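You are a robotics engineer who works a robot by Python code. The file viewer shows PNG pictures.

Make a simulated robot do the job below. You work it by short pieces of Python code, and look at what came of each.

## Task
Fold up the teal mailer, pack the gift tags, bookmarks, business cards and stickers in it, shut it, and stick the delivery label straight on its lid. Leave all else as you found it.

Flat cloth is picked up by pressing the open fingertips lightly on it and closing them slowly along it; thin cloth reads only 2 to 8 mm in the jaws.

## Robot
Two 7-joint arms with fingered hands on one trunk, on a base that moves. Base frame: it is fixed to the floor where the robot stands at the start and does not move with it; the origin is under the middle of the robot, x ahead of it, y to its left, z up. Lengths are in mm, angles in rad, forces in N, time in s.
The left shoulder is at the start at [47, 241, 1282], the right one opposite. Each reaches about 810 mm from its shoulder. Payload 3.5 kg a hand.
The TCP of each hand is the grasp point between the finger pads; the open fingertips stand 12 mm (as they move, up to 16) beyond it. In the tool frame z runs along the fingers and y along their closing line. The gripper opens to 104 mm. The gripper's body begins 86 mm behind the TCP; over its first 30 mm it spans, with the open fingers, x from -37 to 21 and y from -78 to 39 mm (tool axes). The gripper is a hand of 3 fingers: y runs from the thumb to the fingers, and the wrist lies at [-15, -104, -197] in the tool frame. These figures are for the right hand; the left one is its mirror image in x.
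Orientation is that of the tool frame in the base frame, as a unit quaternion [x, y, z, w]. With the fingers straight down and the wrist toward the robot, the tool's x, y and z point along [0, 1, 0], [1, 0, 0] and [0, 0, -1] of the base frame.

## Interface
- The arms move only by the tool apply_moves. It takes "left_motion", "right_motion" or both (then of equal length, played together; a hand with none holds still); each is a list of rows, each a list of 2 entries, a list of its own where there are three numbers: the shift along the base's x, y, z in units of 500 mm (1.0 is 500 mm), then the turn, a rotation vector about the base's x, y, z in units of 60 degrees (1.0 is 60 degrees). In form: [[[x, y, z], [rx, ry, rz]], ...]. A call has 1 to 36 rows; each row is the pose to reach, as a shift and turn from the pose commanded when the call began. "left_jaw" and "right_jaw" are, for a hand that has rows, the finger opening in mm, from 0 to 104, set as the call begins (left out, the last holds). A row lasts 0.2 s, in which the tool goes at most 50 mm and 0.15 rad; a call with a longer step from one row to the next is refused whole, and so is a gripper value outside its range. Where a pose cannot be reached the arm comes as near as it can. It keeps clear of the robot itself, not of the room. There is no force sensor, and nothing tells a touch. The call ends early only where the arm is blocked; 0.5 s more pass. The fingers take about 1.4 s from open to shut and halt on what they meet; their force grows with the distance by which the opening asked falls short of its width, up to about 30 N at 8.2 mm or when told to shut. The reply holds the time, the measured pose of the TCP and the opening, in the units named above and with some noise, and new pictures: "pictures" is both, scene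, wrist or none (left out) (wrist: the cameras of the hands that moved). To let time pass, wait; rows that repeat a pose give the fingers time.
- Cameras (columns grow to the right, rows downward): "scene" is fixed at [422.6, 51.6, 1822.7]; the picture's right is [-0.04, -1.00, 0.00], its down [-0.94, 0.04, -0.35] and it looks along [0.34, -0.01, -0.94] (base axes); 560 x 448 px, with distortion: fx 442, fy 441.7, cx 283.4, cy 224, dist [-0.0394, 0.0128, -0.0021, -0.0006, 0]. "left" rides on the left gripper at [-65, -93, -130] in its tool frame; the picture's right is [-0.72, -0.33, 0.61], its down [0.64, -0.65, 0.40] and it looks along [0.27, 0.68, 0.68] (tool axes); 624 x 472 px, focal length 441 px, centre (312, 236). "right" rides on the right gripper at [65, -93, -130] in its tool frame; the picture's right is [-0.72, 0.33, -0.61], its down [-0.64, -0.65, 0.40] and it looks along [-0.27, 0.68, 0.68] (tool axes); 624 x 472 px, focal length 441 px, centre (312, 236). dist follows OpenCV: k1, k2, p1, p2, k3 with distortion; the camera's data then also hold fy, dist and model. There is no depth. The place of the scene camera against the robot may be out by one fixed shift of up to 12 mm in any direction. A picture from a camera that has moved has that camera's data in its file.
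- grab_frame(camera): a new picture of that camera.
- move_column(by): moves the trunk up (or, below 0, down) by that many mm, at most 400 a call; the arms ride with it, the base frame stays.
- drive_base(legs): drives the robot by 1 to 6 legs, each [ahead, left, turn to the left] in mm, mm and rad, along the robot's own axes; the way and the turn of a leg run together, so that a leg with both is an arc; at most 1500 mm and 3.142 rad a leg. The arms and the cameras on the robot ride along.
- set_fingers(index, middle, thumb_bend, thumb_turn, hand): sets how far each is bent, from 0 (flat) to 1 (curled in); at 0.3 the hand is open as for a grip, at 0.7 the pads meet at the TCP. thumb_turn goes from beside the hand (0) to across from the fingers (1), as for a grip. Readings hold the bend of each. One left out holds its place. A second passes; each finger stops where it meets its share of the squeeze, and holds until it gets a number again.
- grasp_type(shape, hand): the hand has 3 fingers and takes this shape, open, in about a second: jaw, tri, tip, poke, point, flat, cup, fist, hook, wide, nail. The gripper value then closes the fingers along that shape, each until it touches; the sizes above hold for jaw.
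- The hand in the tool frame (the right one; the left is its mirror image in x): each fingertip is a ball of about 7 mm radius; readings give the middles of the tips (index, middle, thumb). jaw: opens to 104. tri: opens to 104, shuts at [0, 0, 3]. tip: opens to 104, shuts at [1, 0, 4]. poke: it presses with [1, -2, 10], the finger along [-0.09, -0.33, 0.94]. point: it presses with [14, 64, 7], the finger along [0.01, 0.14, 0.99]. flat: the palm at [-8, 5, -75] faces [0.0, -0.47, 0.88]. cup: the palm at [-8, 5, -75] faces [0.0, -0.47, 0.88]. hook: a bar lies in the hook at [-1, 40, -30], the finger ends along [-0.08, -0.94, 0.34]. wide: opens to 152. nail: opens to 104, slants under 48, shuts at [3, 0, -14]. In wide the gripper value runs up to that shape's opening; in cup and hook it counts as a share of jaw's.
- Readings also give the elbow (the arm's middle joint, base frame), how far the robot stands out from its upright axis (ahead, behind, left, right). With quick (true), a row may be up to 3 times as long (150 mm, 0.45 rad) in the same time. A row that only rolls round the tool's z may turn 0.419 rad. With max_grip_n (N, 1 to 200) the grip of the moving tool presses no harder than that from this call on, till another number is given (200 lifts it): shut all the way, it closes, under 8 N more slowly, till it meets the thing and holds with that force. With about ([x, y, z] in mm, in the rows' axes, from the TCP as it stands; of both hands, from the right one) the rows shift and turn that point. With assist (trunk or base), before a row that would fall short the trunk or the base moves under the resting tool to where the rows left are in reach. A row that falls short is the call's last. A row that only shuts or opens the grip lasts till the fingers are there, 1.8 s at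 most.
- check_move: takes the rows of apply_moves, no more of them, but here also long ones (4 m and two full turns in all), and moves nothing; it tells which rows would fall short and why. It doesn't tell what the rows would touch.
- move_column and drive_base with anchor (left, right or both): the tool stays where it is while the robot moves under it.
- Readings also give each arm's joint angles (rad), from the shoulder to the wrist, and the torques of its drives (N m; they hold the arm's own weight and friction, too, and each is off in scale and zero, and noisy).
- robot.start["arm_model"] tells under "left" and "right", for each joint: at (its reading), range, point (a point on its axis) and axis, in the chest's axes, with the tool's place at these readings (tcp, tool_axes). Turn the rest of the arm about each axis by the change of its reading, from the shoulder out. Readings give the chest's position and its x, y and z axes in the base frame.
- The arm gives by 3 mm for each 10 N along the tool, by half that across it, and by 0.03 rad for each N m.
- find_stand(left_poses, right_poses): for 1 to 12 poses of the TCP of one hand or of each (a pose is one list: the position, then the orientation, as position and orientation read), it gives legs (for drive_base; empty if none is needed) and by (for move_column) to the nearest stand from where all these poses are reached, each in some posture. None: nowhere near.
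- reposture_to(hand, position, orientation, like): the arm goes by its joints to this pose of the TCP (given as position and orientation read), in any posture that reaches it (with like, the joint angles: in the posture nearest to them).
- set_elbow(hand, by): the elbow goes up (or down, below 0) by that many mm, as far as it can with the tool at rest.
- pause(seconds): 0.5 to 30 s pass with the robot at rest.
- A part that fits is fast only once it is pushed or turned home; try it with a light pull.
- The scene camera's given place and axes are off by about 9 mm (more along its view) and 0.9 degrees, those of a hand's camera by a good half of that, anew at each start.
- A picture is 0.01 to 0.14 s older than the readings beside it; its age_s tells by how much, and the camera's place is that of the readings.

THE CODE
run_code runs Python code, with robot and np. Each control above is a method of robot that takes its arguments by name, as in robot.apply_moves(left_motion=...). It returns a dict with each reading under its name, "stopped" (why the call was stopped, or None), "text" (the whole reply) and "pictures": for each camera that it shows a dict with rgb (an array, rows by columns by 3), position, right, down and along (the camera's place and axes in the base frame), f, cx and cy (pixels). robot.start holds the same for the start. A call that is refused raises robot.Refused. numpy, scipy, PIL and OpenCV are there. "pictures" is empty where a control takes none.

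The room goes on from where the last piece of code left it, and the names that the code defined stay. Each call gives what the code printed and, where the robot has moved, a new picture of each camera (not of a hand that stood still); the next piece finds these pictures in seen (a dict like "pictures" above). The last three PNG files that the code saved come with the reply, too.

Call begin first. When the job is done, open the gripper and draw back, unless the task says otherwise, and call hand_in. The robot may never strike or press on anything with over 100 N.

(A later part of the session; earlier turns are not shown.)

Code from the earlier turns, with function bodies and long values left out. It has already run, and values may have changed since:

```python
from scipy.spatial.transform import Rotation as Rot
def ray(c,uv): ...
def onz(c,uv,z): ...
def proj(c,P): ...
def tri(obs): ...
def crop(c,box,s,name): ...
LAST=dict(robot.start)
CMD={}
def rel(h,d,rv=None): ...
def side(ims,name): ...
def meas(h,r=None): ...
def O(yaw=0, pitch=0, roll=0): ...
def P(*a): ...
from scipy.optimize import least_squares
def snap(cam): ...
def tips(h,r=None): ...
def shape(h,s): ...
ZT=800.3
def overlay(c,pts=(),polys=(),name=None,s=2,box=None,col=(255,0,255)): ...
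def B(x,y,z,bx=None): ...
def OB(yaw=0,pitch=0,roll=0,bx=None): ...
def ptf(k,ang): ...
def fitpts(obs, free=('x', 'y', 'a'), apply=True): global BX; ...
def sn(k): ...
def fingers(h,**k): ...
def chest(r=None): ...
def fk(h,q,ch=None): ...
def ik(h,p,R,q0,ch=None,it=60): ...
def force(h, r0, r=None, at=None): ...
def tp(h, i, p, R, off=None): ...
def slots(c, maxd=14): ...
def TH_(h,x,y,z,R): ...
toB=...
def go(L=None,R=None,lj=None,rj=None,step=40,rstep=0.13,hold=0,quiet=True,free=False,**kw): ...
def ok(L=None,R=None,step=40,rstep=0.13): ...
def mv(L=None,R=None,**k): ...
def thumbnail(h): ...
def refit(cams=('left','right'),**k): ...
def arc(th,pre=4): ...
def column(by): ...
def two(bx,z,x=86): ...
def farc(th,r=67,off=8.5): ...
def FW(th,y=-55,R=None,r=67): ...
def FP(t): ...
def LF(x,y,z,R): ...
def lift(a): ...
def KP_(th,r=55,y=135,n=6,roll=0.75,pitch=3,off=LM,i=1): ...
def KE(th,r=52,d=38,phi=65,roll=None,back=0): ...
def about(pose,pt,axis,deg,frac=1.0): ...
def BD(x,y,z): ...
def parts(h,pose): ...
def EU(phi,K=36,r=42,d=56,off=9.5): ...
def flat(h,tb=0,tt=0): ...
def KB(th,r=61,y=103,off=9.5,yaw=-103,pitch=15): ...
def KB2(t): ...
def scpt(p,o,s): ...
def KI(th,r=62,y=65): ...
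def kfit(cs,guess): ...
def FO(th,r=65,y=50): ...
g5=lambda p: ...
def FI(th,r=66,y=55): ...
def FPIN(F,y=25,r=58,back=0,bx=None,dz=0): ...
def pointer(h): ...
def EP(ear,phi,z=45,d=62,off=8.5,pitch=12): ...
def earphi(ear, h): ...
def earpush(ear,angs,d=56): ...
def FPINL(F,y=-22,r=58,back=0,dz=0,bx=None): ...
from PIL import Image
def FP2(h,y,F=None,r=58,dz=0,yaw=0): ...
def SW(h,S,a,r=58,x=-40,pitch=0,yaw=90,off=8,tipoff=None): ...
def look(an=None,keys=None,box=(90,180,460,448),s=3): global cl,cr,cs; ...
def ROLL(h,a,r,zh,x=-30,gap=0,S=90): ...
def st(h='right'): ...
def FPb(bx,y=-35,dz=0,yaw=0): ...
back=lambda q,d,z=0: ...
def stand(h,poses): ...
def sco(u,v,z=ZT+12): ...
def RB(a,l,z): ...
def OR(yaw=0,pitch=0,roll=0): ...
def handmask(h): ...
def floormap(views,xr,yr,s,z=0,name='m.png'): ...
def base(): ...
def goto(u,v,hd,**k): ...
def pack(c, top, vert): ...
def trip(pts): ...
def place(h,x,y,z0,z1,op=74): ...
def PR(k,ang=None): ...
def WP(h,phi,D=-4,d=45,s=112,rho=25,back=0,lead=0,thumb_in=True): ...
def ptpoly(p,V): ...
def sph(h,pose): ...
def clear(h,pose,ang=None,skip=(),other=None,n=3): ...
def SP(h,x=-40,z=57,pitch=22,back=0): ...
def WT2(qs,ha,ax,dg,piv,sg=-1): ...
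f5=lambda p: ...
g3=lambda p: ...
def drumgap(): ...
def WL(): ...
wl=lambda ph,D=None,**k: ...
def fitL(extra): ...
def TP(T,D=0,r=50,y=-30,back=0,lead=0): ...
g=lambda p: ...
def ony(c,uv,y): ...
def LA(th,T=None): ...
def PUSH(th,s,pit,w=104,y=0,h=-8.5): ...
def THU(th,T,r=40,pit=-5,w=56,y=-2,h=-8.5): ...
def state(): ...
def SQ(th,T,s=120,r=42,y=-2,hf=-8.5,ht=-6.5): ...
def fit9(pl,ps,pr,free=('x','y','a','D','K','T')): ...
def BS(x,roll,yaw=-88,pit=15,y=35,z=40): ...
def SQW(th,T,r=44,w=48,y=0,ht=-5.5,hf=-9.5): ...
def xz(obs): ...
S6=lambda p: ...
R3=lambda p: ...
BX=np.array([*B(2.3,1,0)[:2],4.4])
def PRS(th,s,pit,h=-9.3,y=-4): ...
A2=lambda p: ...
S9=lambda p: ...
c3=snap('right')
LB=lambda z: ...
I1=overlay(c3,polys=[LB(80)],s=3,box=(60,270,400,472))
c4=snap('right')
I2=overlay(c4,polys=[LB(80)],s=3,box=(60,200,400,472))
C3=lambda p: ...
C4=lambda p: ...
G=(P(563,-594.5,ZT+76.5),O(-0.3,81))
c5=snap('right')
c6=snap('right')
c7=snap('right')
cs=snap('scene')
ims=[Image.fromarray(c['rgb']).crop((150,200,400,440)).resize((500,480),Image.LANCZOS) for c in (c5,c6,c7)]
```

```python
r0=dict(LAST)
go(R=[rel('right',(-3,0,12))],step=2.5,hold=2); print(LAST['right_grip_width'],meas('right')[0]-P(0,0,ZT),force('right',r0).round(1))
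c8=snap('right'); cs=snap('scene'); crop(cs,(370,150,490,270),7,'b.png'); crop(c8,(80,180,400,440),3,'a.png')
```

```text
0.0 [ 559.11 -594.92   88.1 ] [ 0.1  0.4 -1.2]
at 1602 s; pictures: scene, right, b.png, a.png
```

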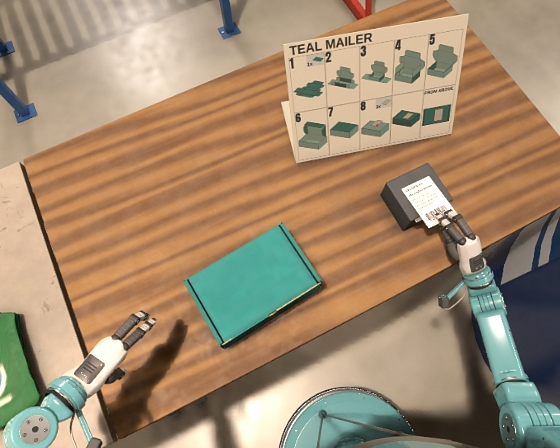

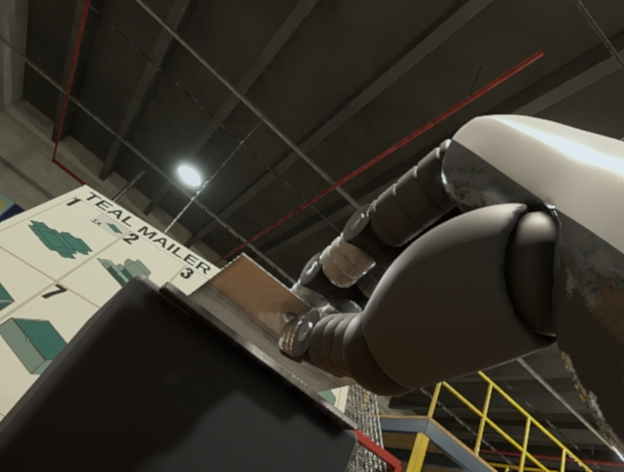

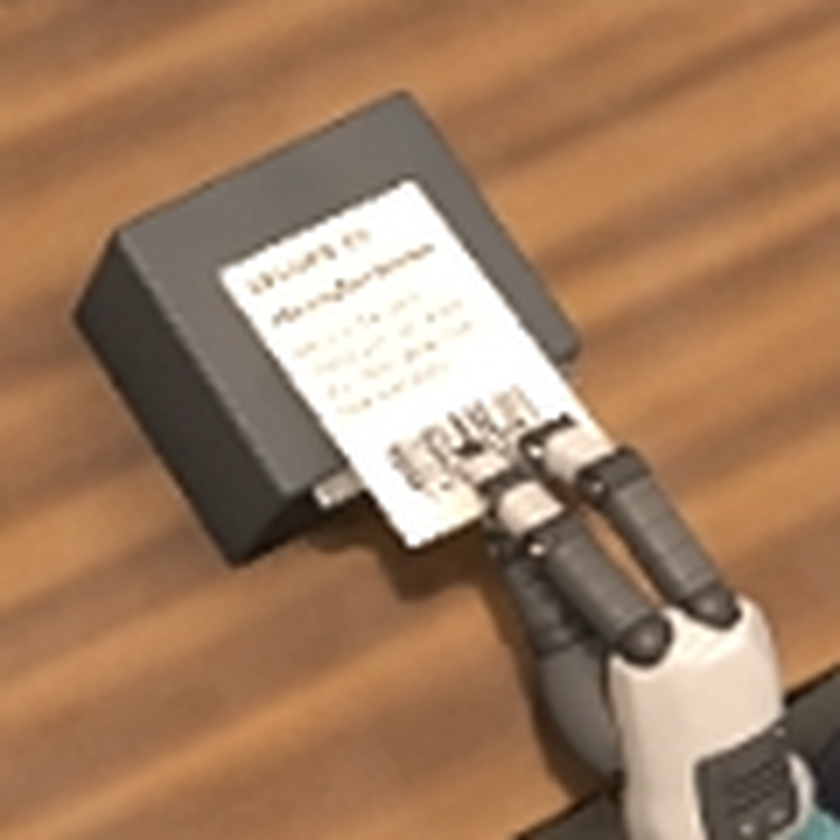

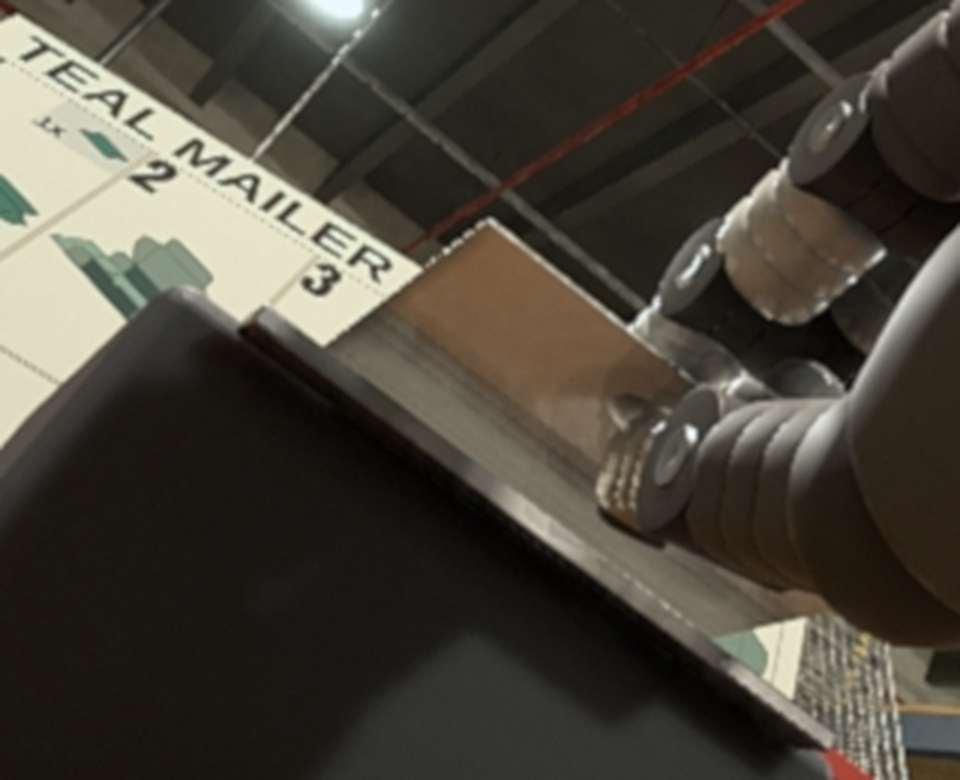

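```python
go(R=[rel('right',(-10,0,55))],step=8,hold=2); print(LAST['right_grip_width'],meas('right')[0]-P(0,0,ZT),LAST['right_fingertips'])
c8=snap('right'); cs=snap('scene'); crop(cs,(370,150,490,270),7,'b.png'); crop(c8,(80,180,400,440),3,'a.png')
```

```text
0.0 [ 549.68 -593.92  145.  ] [[4.4, 3.7, 4.4], [-11.0, 4.9, 3.0], [-0.6, -6.5, 2.8]]
at 1606 s; pictures: scene, right, b.png, a.png
```

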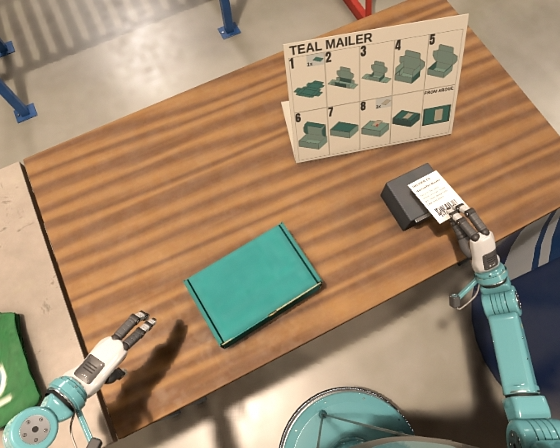

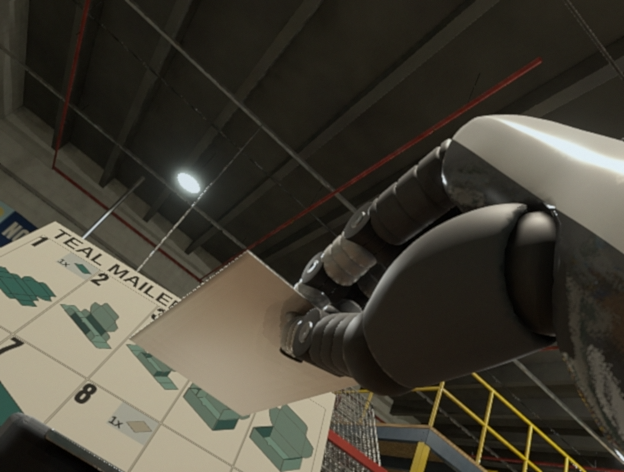

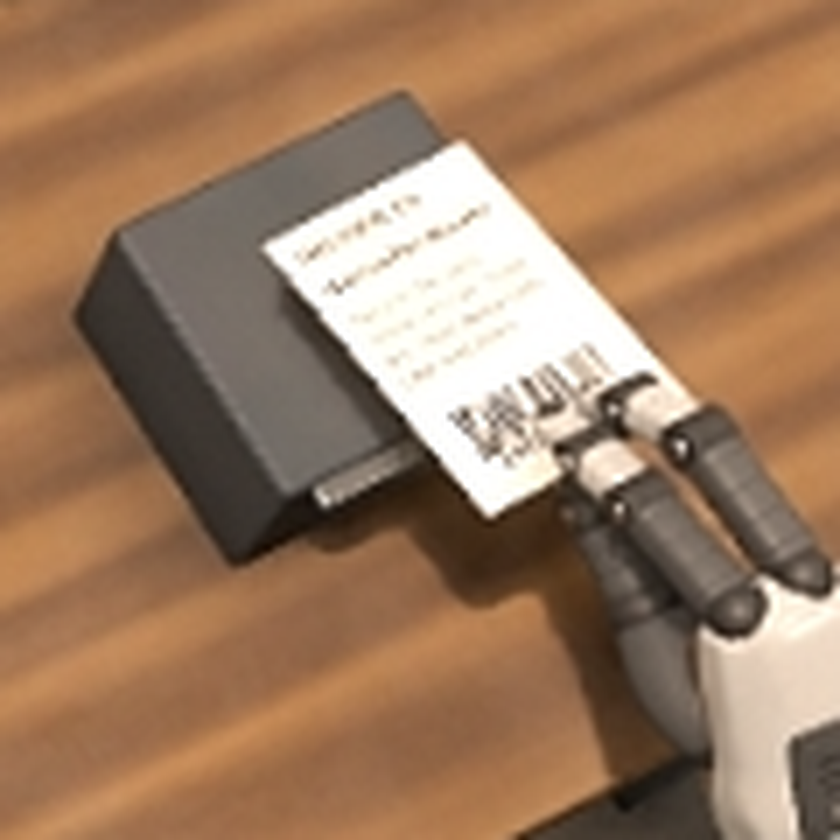

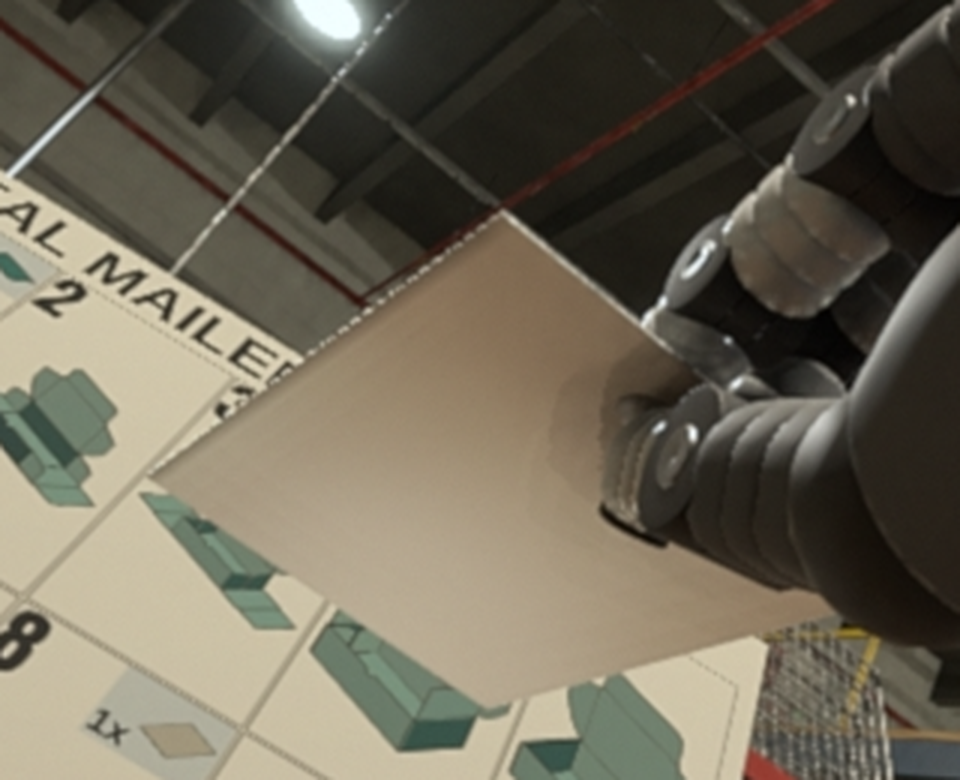

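```python
LW,LL=76.5,115.
LCN={'fl':P(LL/2,LW/2,0),'fr':P(LL/2,-LW/2,0),'nr':P(-LL/2,-LW/2,0),'nl':P(-LL/2,LW/2,0)}
def fitlabel(obs,x0):
    def f(v):
        R=Rot.from_euler('ZYX',v[3:],degrees=True); return np.ravel([(proj(c,v[:3]+R.apply(LCN[k]))[0]-uv)*w for c,uv,k,w in obs])
    s=least_squares(f,x0); print('label',(s.x-P(0,0,ZT,0,0,0)).round(1),'res',np.linalg.norm(s.fun.reshape(-1,2),axis=1).round(1))
    return s.x[:3],Rot.from_euler('ZYX',s.x[3:],degrees=True)
oR=[(c8,scpt(p,(80,180),3),k,1) for p,k in [((504,211),'nl'),((149,473),'fl'),((484,708),'fr')]]
oS=[(cs,scpt(p,(370,150),7),k,1) for p,k in [((260,245),'fl'),((464,140),'fr'),((488,521),'nl')]]
x0=[598,-594,ZT+137,0,9,0]
for o in (oR,oR+oS):
    lp,lR=fitlabel(o,x0); hp,hR=meas('right'); print(hR.inv().apply(lp-hp).round(1),(O(0,90).inv()*hR).as_euler('xyz',degrees=True).round(1))
crop(cs,(170,210,335,360),6,'a.png')
```

```text
label [ 599.2 -593.8  135.9    0.9   10.7    0.2] res [0. 0. 0.]
[ 0.2 -1.4 50.3] [ 8.8 -0.1  0. ]
label [ 595.9 -593.2  134.8    0.9   10.1   -0. ] res [0.4 0.4 1.3 1.3 2.5 2.2]
[ 0.7 -3.  47.3] [ 8.8 -0.1  0. ]
at 1606 s; pictures: a.png
```

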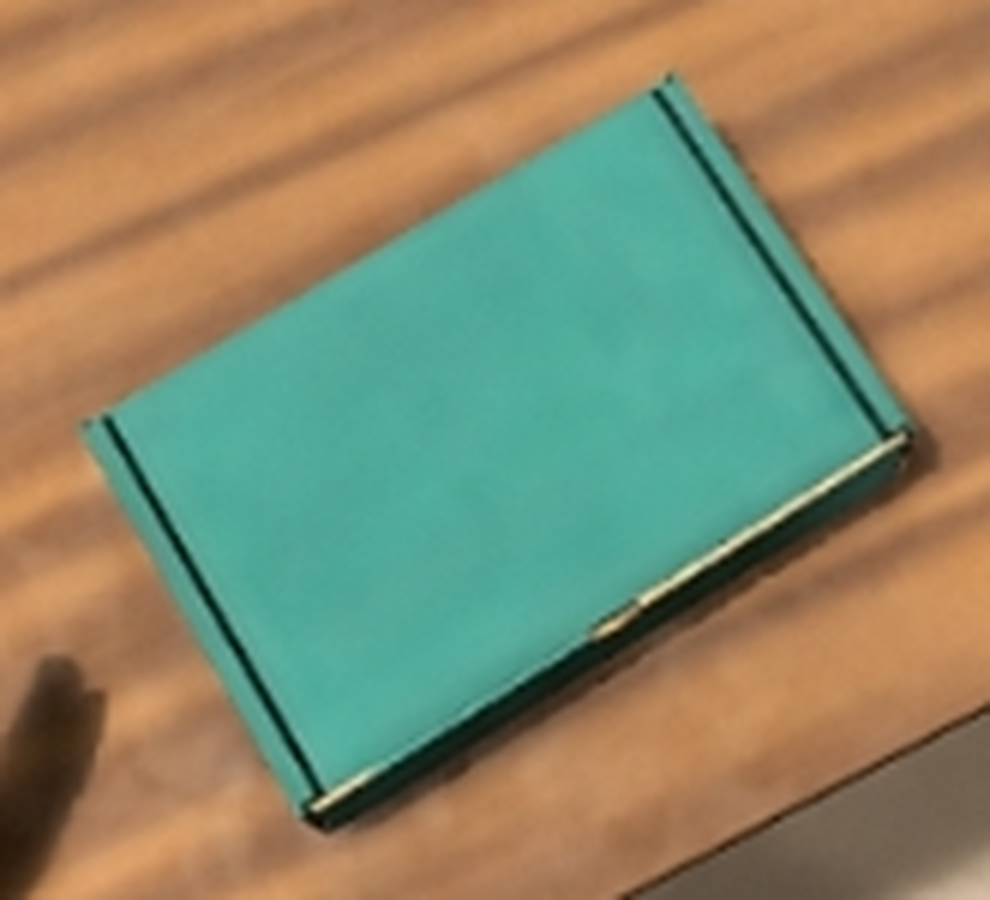

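```python
lp,lR=fitlabel(oR,x0); hp,hR=meas('right'); LinH=(hR.inv().apply(lp-hp),hR.inv()*lR)
S6=lambda p:(cs,scpt(p,(170,210),6))
q=[toB(onz(*S6(p),ZT+79)).round(1) for p in [(107,418),(322,796),(657,92),(887,434),(80,426),(672,73),(310,812),(908,437)]]; print(q)
def LP(alpha,gap=0,x=0,y=0,yaw=0,dp=0):
    # hand pose that puts the label's far edge at box x+57.5, gap above the lid, tilted alpha
    Rl=Rot.from_euler('ZYX',[BX[2]+yaw,alpha,0],degrees=True); far=B(x+LL/2,y,ZL+gap); c=far-Rl.apply([LL/2,0,0])
    Rh=Rl*LinH[1].inv(); p=c-Rh.apply(LinH[0])
    if dp: Rh=Rot.from_rotvec(Rl.apply([0,1,0])*np.radians(dp))*Rh
    return (p,Rh)
ZL=78.5
hov=LP(18,gap=25); print(toB(hov[0]).round(1),parts('right',hov))
print(ok(R=[(P(570,-400,ZT+160),hov[1]),hov,LP(18),LP(10,dp=20)]))
```

```text
label [ 599.2 -593.8  135.9    0.9   10.7    0.2] res [0. 0. 0.]
[array([ 74.5, 119.3,  79. ]), array([-84. , 117.5,  79. ]), array([  77.3, -117.1,   79. ]), array([ -79.2, -119.3,   79. ]), array([ 77.1, 129.1,  79. ]), array([  80.9, -125.9,   79. ]), array([-86.5, 123.7,  79. ]), array([ -84.1, -125.1,   79. ])]
[-45.1   0.7 136.5] {'cam': array([-195.,   68.,   83.]), 'wrist': array([-263.,  -11.,   91.]), 'tcp': array([-45.,   1., 137.])}
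('right hand would fall short', "row 6 (row 6: the arm would meet the robot's body; short by 17.0 mm and 0.0 rad; the last pose is in reach with the trunk moved by -100.0 mm; with assist the robot looks for a place from which the rows are in reach)")
False
at 1608 s; pictures: scene
```

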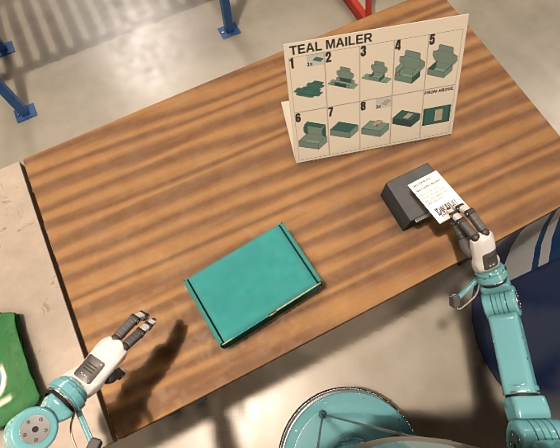

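```python
mv(R=[(P(570,-480,ZT+175),O(0,75))],step=25)
goto(90,-70,-3,anchor='both')
print(meas('right')[0]-P(0,0,ZT),LAST['right_grip_width'],drumgap())
print(ok(R=[(P(570,-300,ZT+165),hov[1]),hov,LP(18),LP(10,dp=20),(B(-110,0,105),OB(0,60))]))
shape('left','poke'); print(LAST['left_fingertips'],LAST['left_bend'])
```

```text
base [105.7, -21.6, 0.377] [550.0, 240.0, 549.0, 466.0]
base uv [ 87.2 -63.5  -2.9]
[ 571.45 -479.21  173.5 ] 0.0 (464, 944)
True
[[-2.4, 3.0, 3.9], [9.2, -4.1, -41.3], [-9.7, 1.2, -39.0]] [0.7, 0.9, 1.0, 0.95]
at 1621 s; pictures: scene, right, left
```

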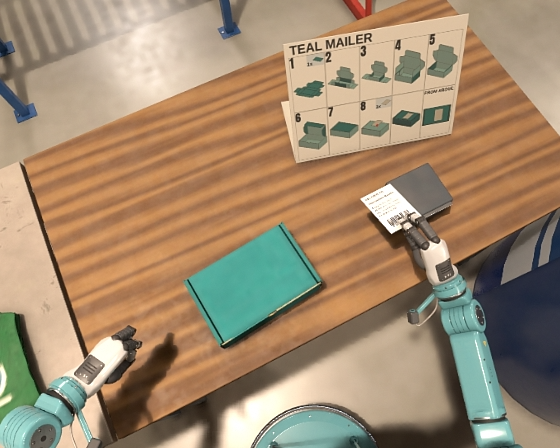

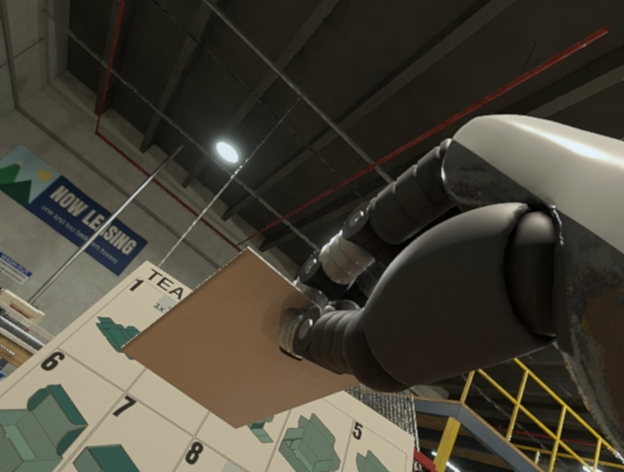

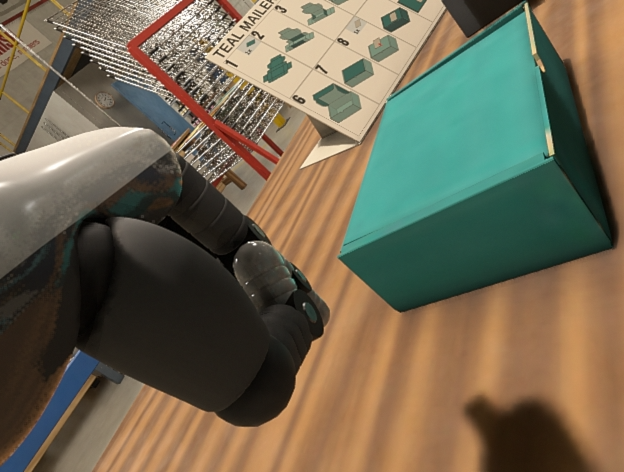

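```python
BX=np.array([*B(-1.5,0.1,0)[:2],5.2])
hov=LP(14,gap=35)
mv(R=[(P(575,-300,ZT+160),hov[1]),hov],step=30)
LT=P(-2.4,3.0,3.9)
def LF(x,y,z,yaw=-80,pit=20):
    R=OB(yaw,pit); return (B(x,y,z)-R.apply(LT),R)
mv(L=[LF(50,160,170),LF(55,75,150)])
cs=snap('scene'); cr=snap('right'); cl=snap('left')
crop(cs,(170,210,335,360),6,'a.png'); crop(cr,(80,180,400,472),3,'b.png'); crop(cl,(250,0,624,400),2.5,'c.png')
```

```text
at 1628 s; pictures: scene, right, left, a.png, b.png, c.png
```

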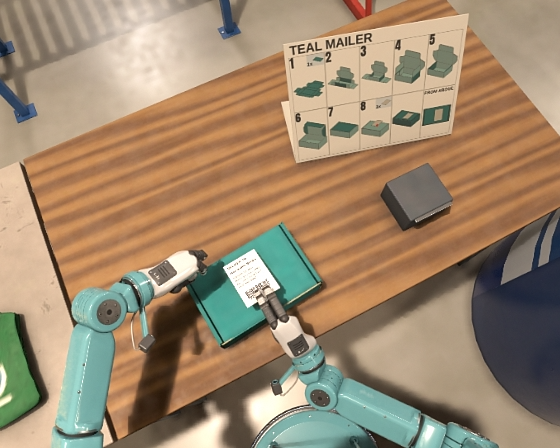

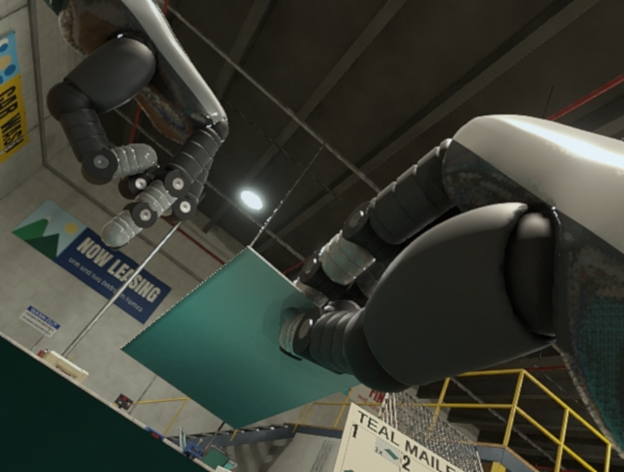

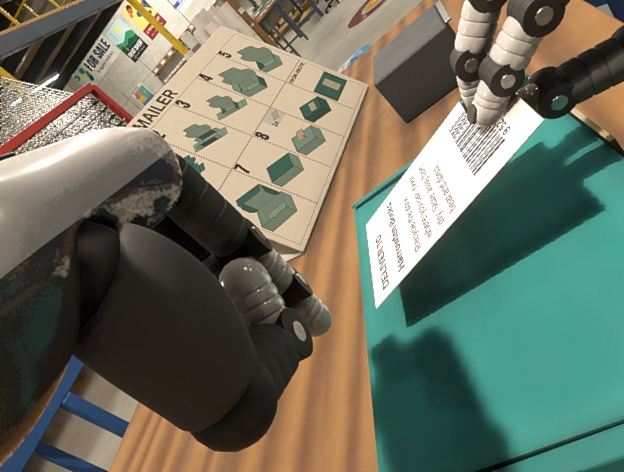

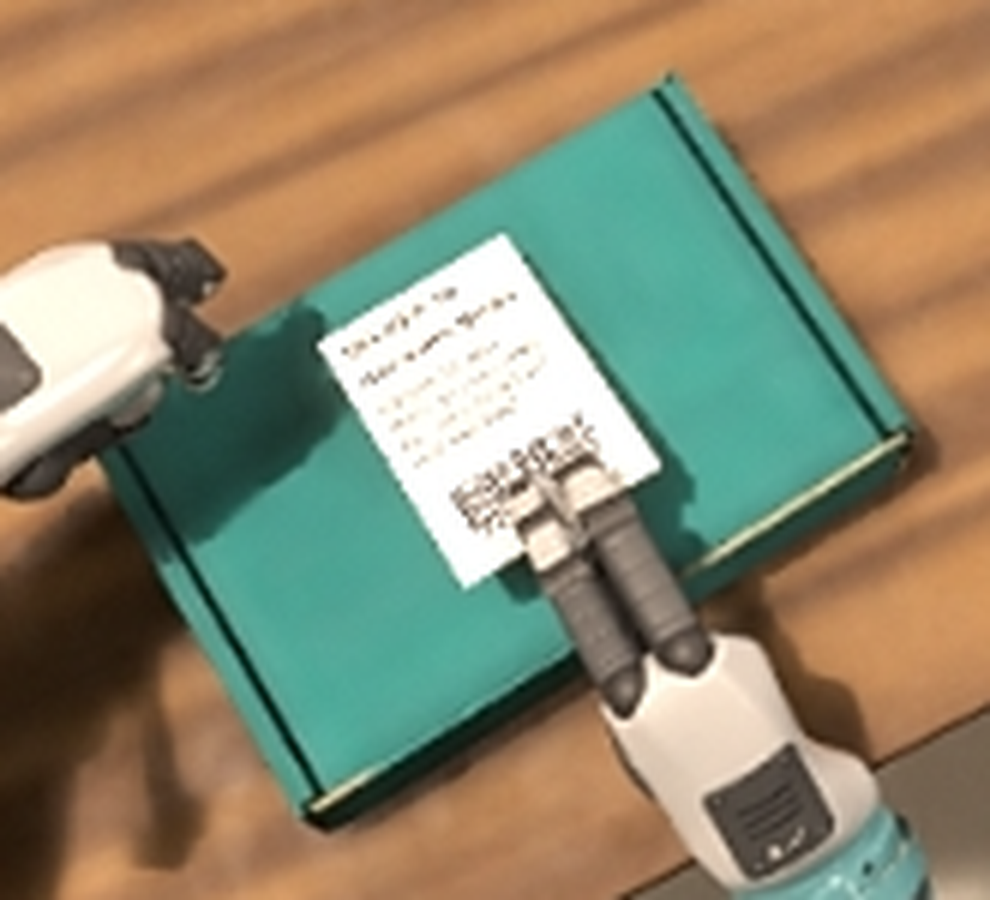

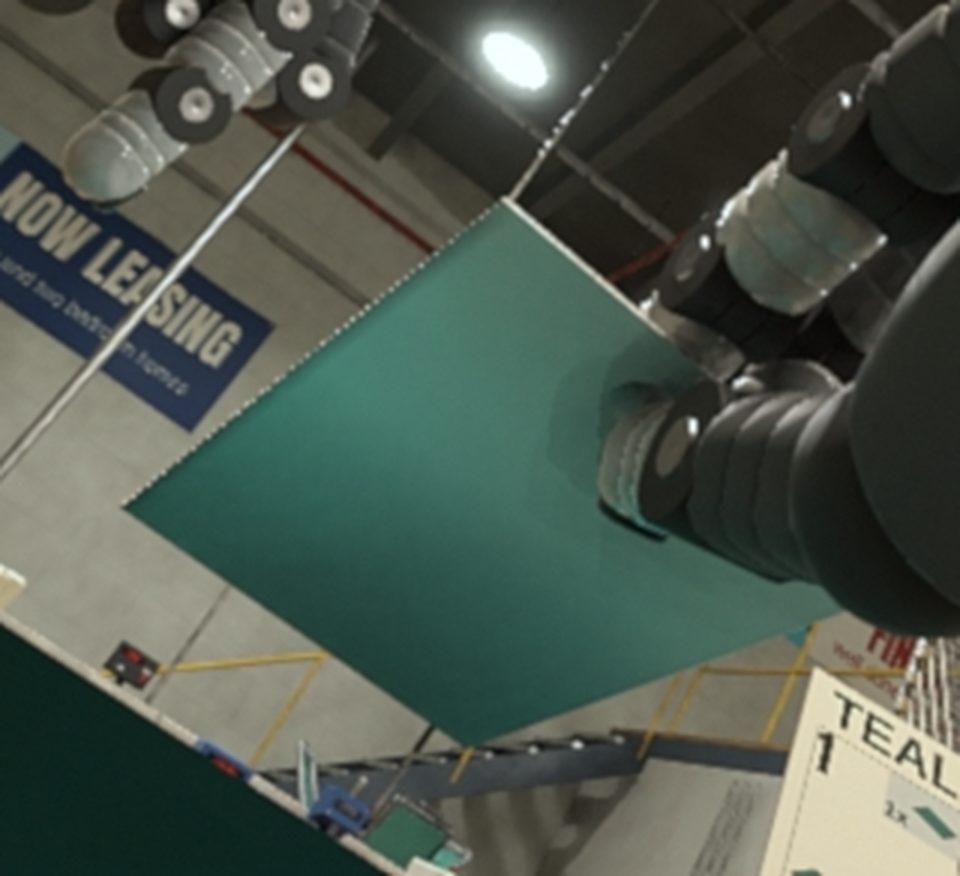

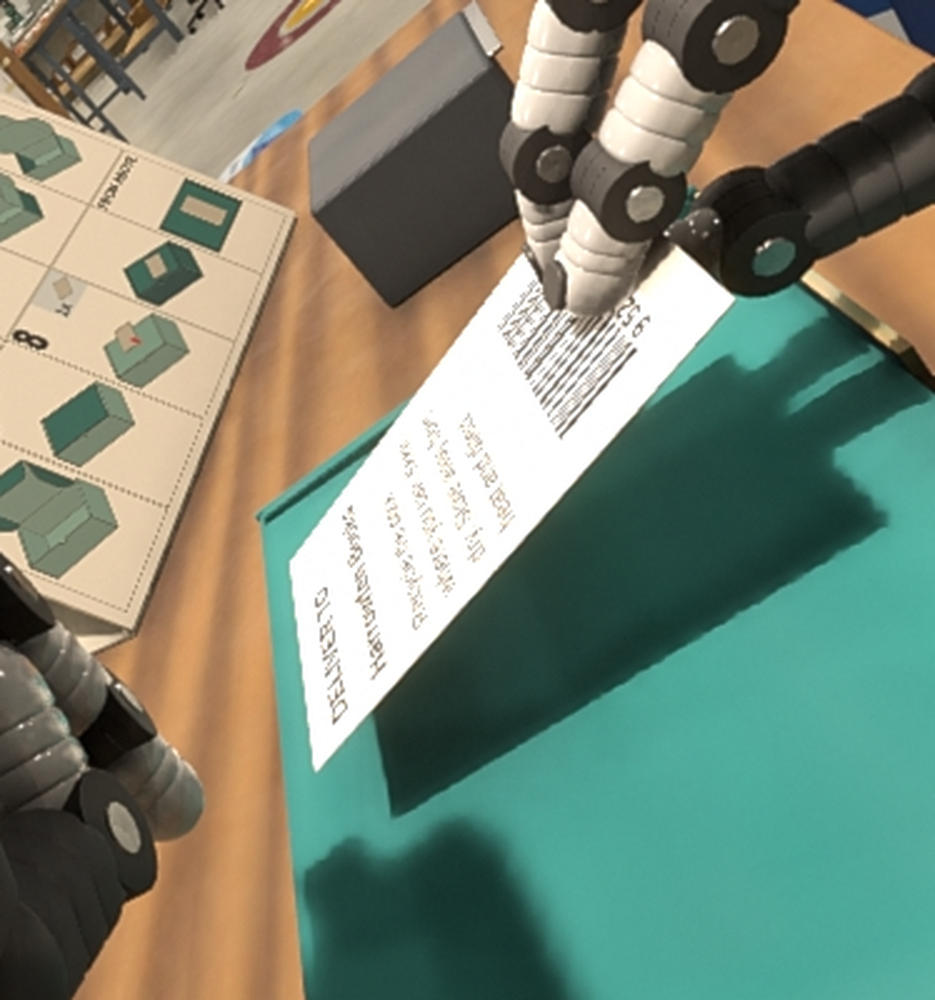

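```python
def lab_in_box(lp,lR):
    e=lR.as_euler('ZYX',degrees=True); print('  in box: centre',toB(lp).round(1),'yaw',round(e[0]-BX[2],1),'tilt',e[1].round(1),'roll',e[2].round(1),'far edge',toB(lp+lR.apply([LL/2,0,0])).round(1))
oS=[(cs,scpt(p,(170,210),6),k,3) for p,k in [((316,344),'fl'),((503,232),'fr'),((663,467),'nr'),((466,590),'nl')]]
oR=[(cr,scpt(p,(80,180),3),k,1) for p,k in [((506,199),'nl'),((122,506),'fl'),((467,748),'fr')]]
oL=[(cl,scpt(p,(250,0),2.5),k,1) for p,k in [((317,772),'fl'),((289,563),'fr'),((735,297),'nl')]]
x0=[*B(0,0,125),5,18,0]
for o in (oR,oL,oR+oL,oR+oL+oS):
    lp,lR=fitlabel(o,x0); lab_in_box(lp,lR)
lp,lR=fitlabel(oR+oL,x0)
print('scene corners',[toB(onz(c,uv,(lp+lR.apply(LCN[k]))[2])).round(1) for c,uv,k,w in oS])
print('model corners',[toB(lp+lR.apply(LCN[k])).round(1) for c,uv,k,w in oS])
print('left cam lid: back edge',[toB(onz(cl,scpt(p,(250,0),2.5),ZT+78.5)).round(1) for p in [(257,517),(303,998),(283,780)]],'front',[toB(onz(cl,scpt(p,(250,0),2.5),ZT+79)).round(1) for p in [(810,277),(900,345)]])
print('right cam front wall',[ (lambda p,v:toB(p+v*((-84-toB(p)[0])/(toB(p+v)-toB(p))[0])).round(1))(*ray(cr,scpt(q,(80,180),3))) for q in [(0,615),(395,872)]])
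```

```text
label [ 624.5 -154.4  123.9    5.    18.4    0.2] res [0. 0. 0.]
  in box: centre [  0.1   1.  123.9] yaw -0.2 tilt 18.4 roll 0.2 far edge [ 54.6   0.8 105.7]
label [ 623.1 -157.2  123.3    5.2   18.1   -0.6] res [0. 0. 0.]
  in box: centre [ -1.6  -1.7 123.3] yaw 0.0 tilt 18.1 roll -0.6 far edge [ 53.   -1.7 105.4]
label [ 622.8 -154.6  124.     4.9   18.3   -0.2] res [2.  0.9 1.9 2.7 1.5 1.6]
  in box: centre [ -1.6   0.9 124. ] yaw -0.3 tilt 18.3 roll -0.2 far edge [ 52.9   0.6 105.9]
label [ 622.5 -154.5  123.9    4.9   18.1    0. ] res [1.9 0.9 1.7 2.6 1.6 2.5 1.6 0.7 1.3 2.2]
  in box: centre [ -1.9   1.1 123.9] yaw -0.3 tilt 18.1 roll 0.0 far edge [ 52.7   0.8 106. ]
label [ 622.8 -154.6  124.     4.9   18.3   -0.2] res [2.  0.9 1.9 2.7 1.5 1.6]
scene corners [array([ 53. ,  40.2, 105.8]), array([ 52.9, -37.7, 106. ]), array([-57.8, -37. , 142.1]), array([-57.7,  40.3, 142. ])]
model corners [array([ 53.1,  38.9, 105.8]), array([ 52.7, -37.6, 106. ]), array([-56.4, -37. , 142.1]), array([-56. ,  39.5, 142. ])]
left cam lid: back edge [array([  82.6, -128.1,   78.5]), array([80.9, 63.1, 78.5]), array([81.2,  0.3, 78.5])] front [array([-81. , -52.9,  79. ]), array([-81.1, -13.2,  79. ])]
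right cam front wall [array([-84. ,  57.2,  78.4]), array([-84. ,  22.1,  78.3])]
at 1628 s; pictures: none, as the robot has not moved
```

```python
hp,hR=meas('right'); LinH=(hR.inv().apply(lp-hp),hR.inv()*lR); print(LinH[0].round(1), (meas('right')[0]-CMD['right'][0]).round(1))
p1=LP(21,gap=4,x=-0.5); print(toB(p1[0]).round(1),clear('right',p1,LA(90,90),n=3))
p2=LP(16,gap=0,x=-0.5,dp=14); print(toB(p2[0]).round(1),clear('right',p2,LA(90,90),n=3))
go(R=[p1],step=5,rstep=0.03,hold=2); print((meas('right')[0]-CMD['right'][0]).round(1))
def look3():
    global cs,cr,cl
    cs=snap('scene'); cr=snap('right'); cl=snap('left')
    tg=[[B(x,y,ZL) for x,y in [(57,38.2),(57,-38.2),(-58,-38.2),(-58,38.2),(57,38.2)]]]
    overlay(cs,polys=tg,name='a.png',s=6,box=(170,210,335,360)); crop(cr,(80,180,400,472),3,'b.png'); overlay(cl,polys=tg,name='c.png',s=2.5,box=(250,0,624,400))
look3()
```

```text
[ 1.2 -5.6 47.5] [0.3 0.1 0.3]
[-41.2  -0.4 120.8] [(14, 'thm', 'D'), (14, 'thm', 'F'), (15, 'thm', 'T')]
[-44.1  -0.4 108.1] [(7, 'thm', 'D'), (7, 'thm', 'T'), (8, 'thm', 'F')]
[-0.1 -0.1  0.5]
at 1629 s; pictures: scene, right, a.png, b.png, c.png
```

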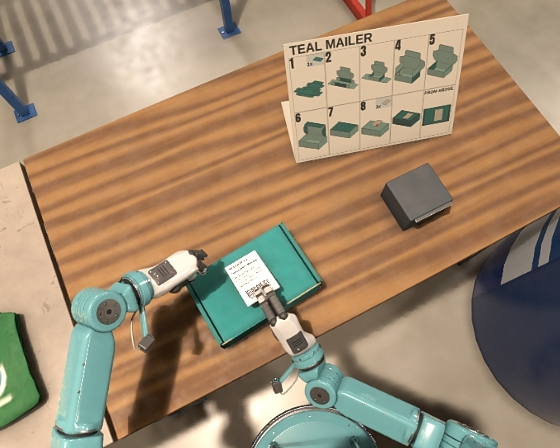

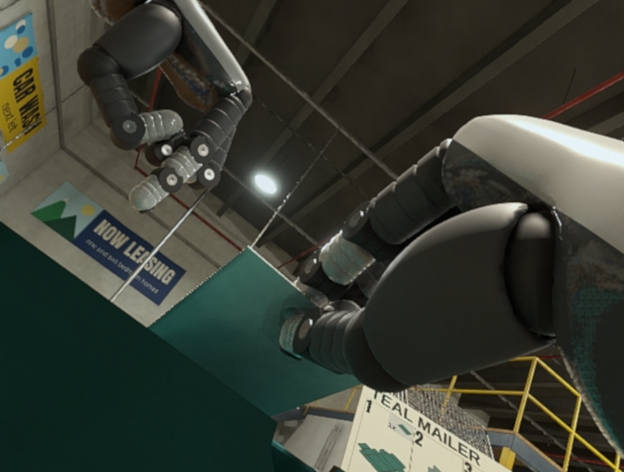

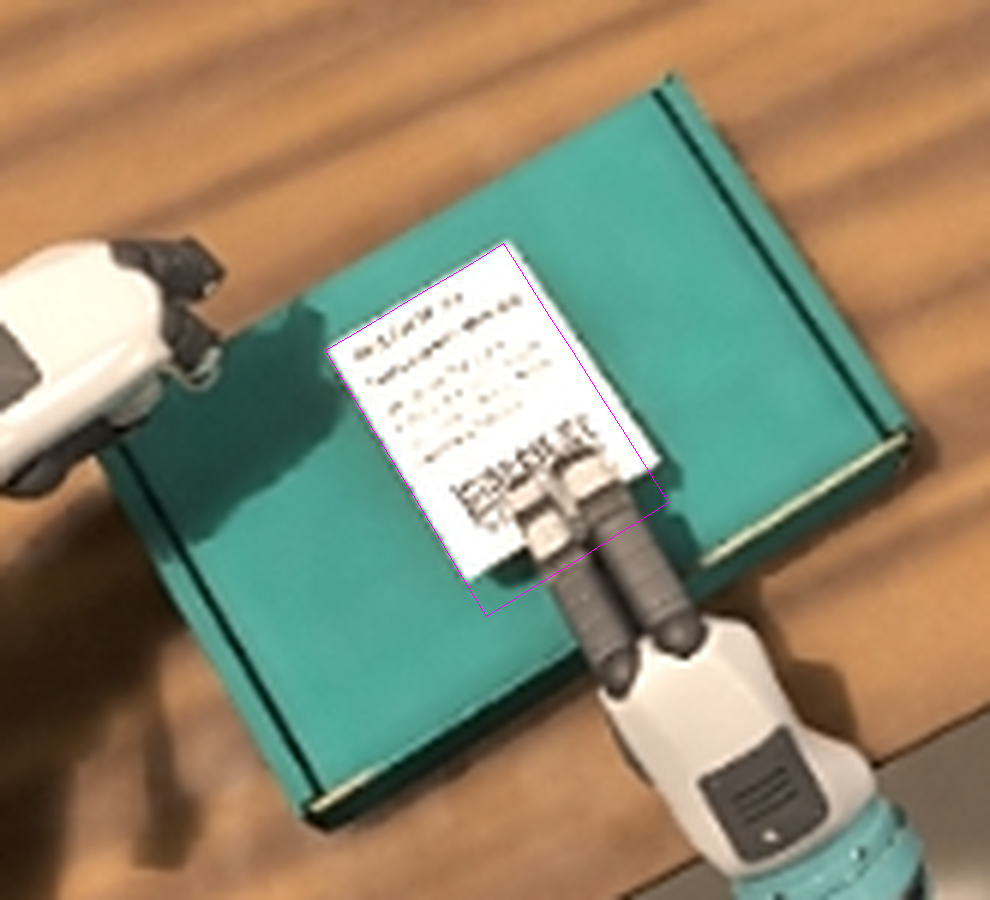

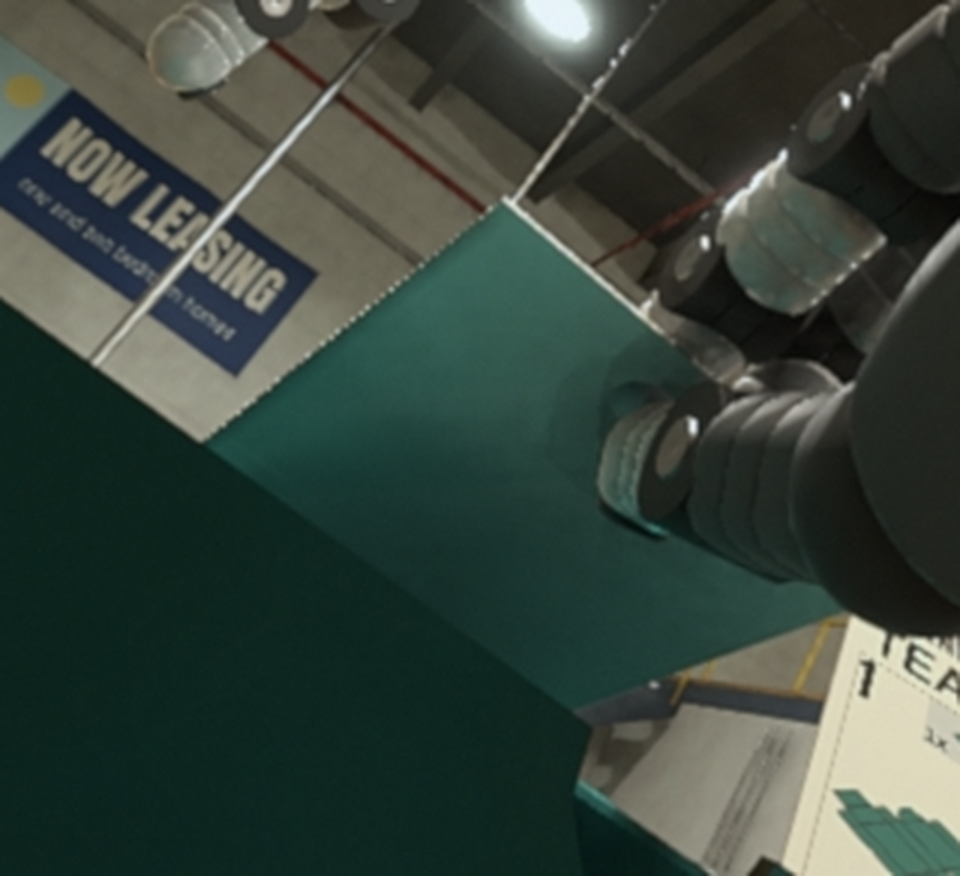

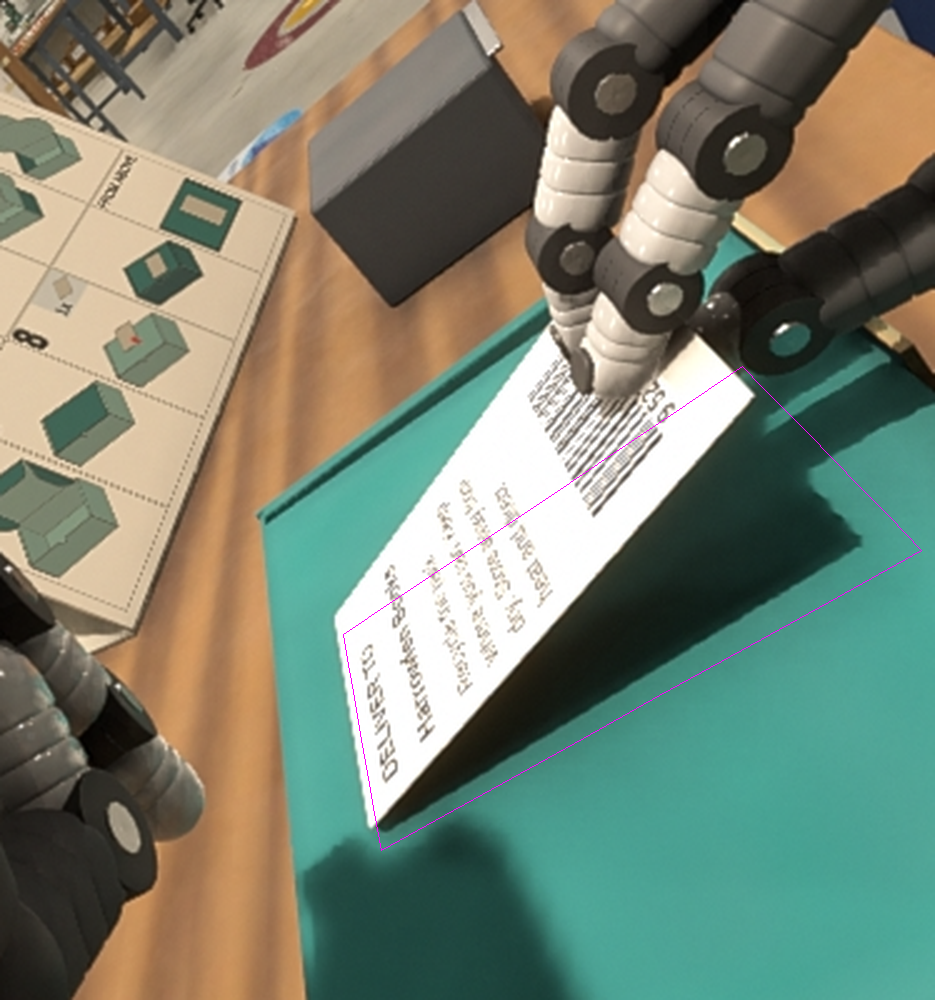

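```python
W=[LP(21,gap=1,x=-0.8,y=0.7),LP(18.5,gap=0.5,x=-1,y=0.7,dp=6),LP(15.5,gap=0.5,x=-1.2,y=0.7,dp=13)]
go(R=W,step=2.5,rstep=0.03,hold=2); st('right')
look3()
```

```text
0.0 [array([-39.3,   6.9, 111.7]), array([-41. , -10.3, 112.7]), array([-44.3,   0.7, 100.7])] [0.7, 0.71, 0.7, 1.0] [-0.   0.9  1.1]
at 1631 s; pictures: scene, right, a.png, b.png, c.png
```

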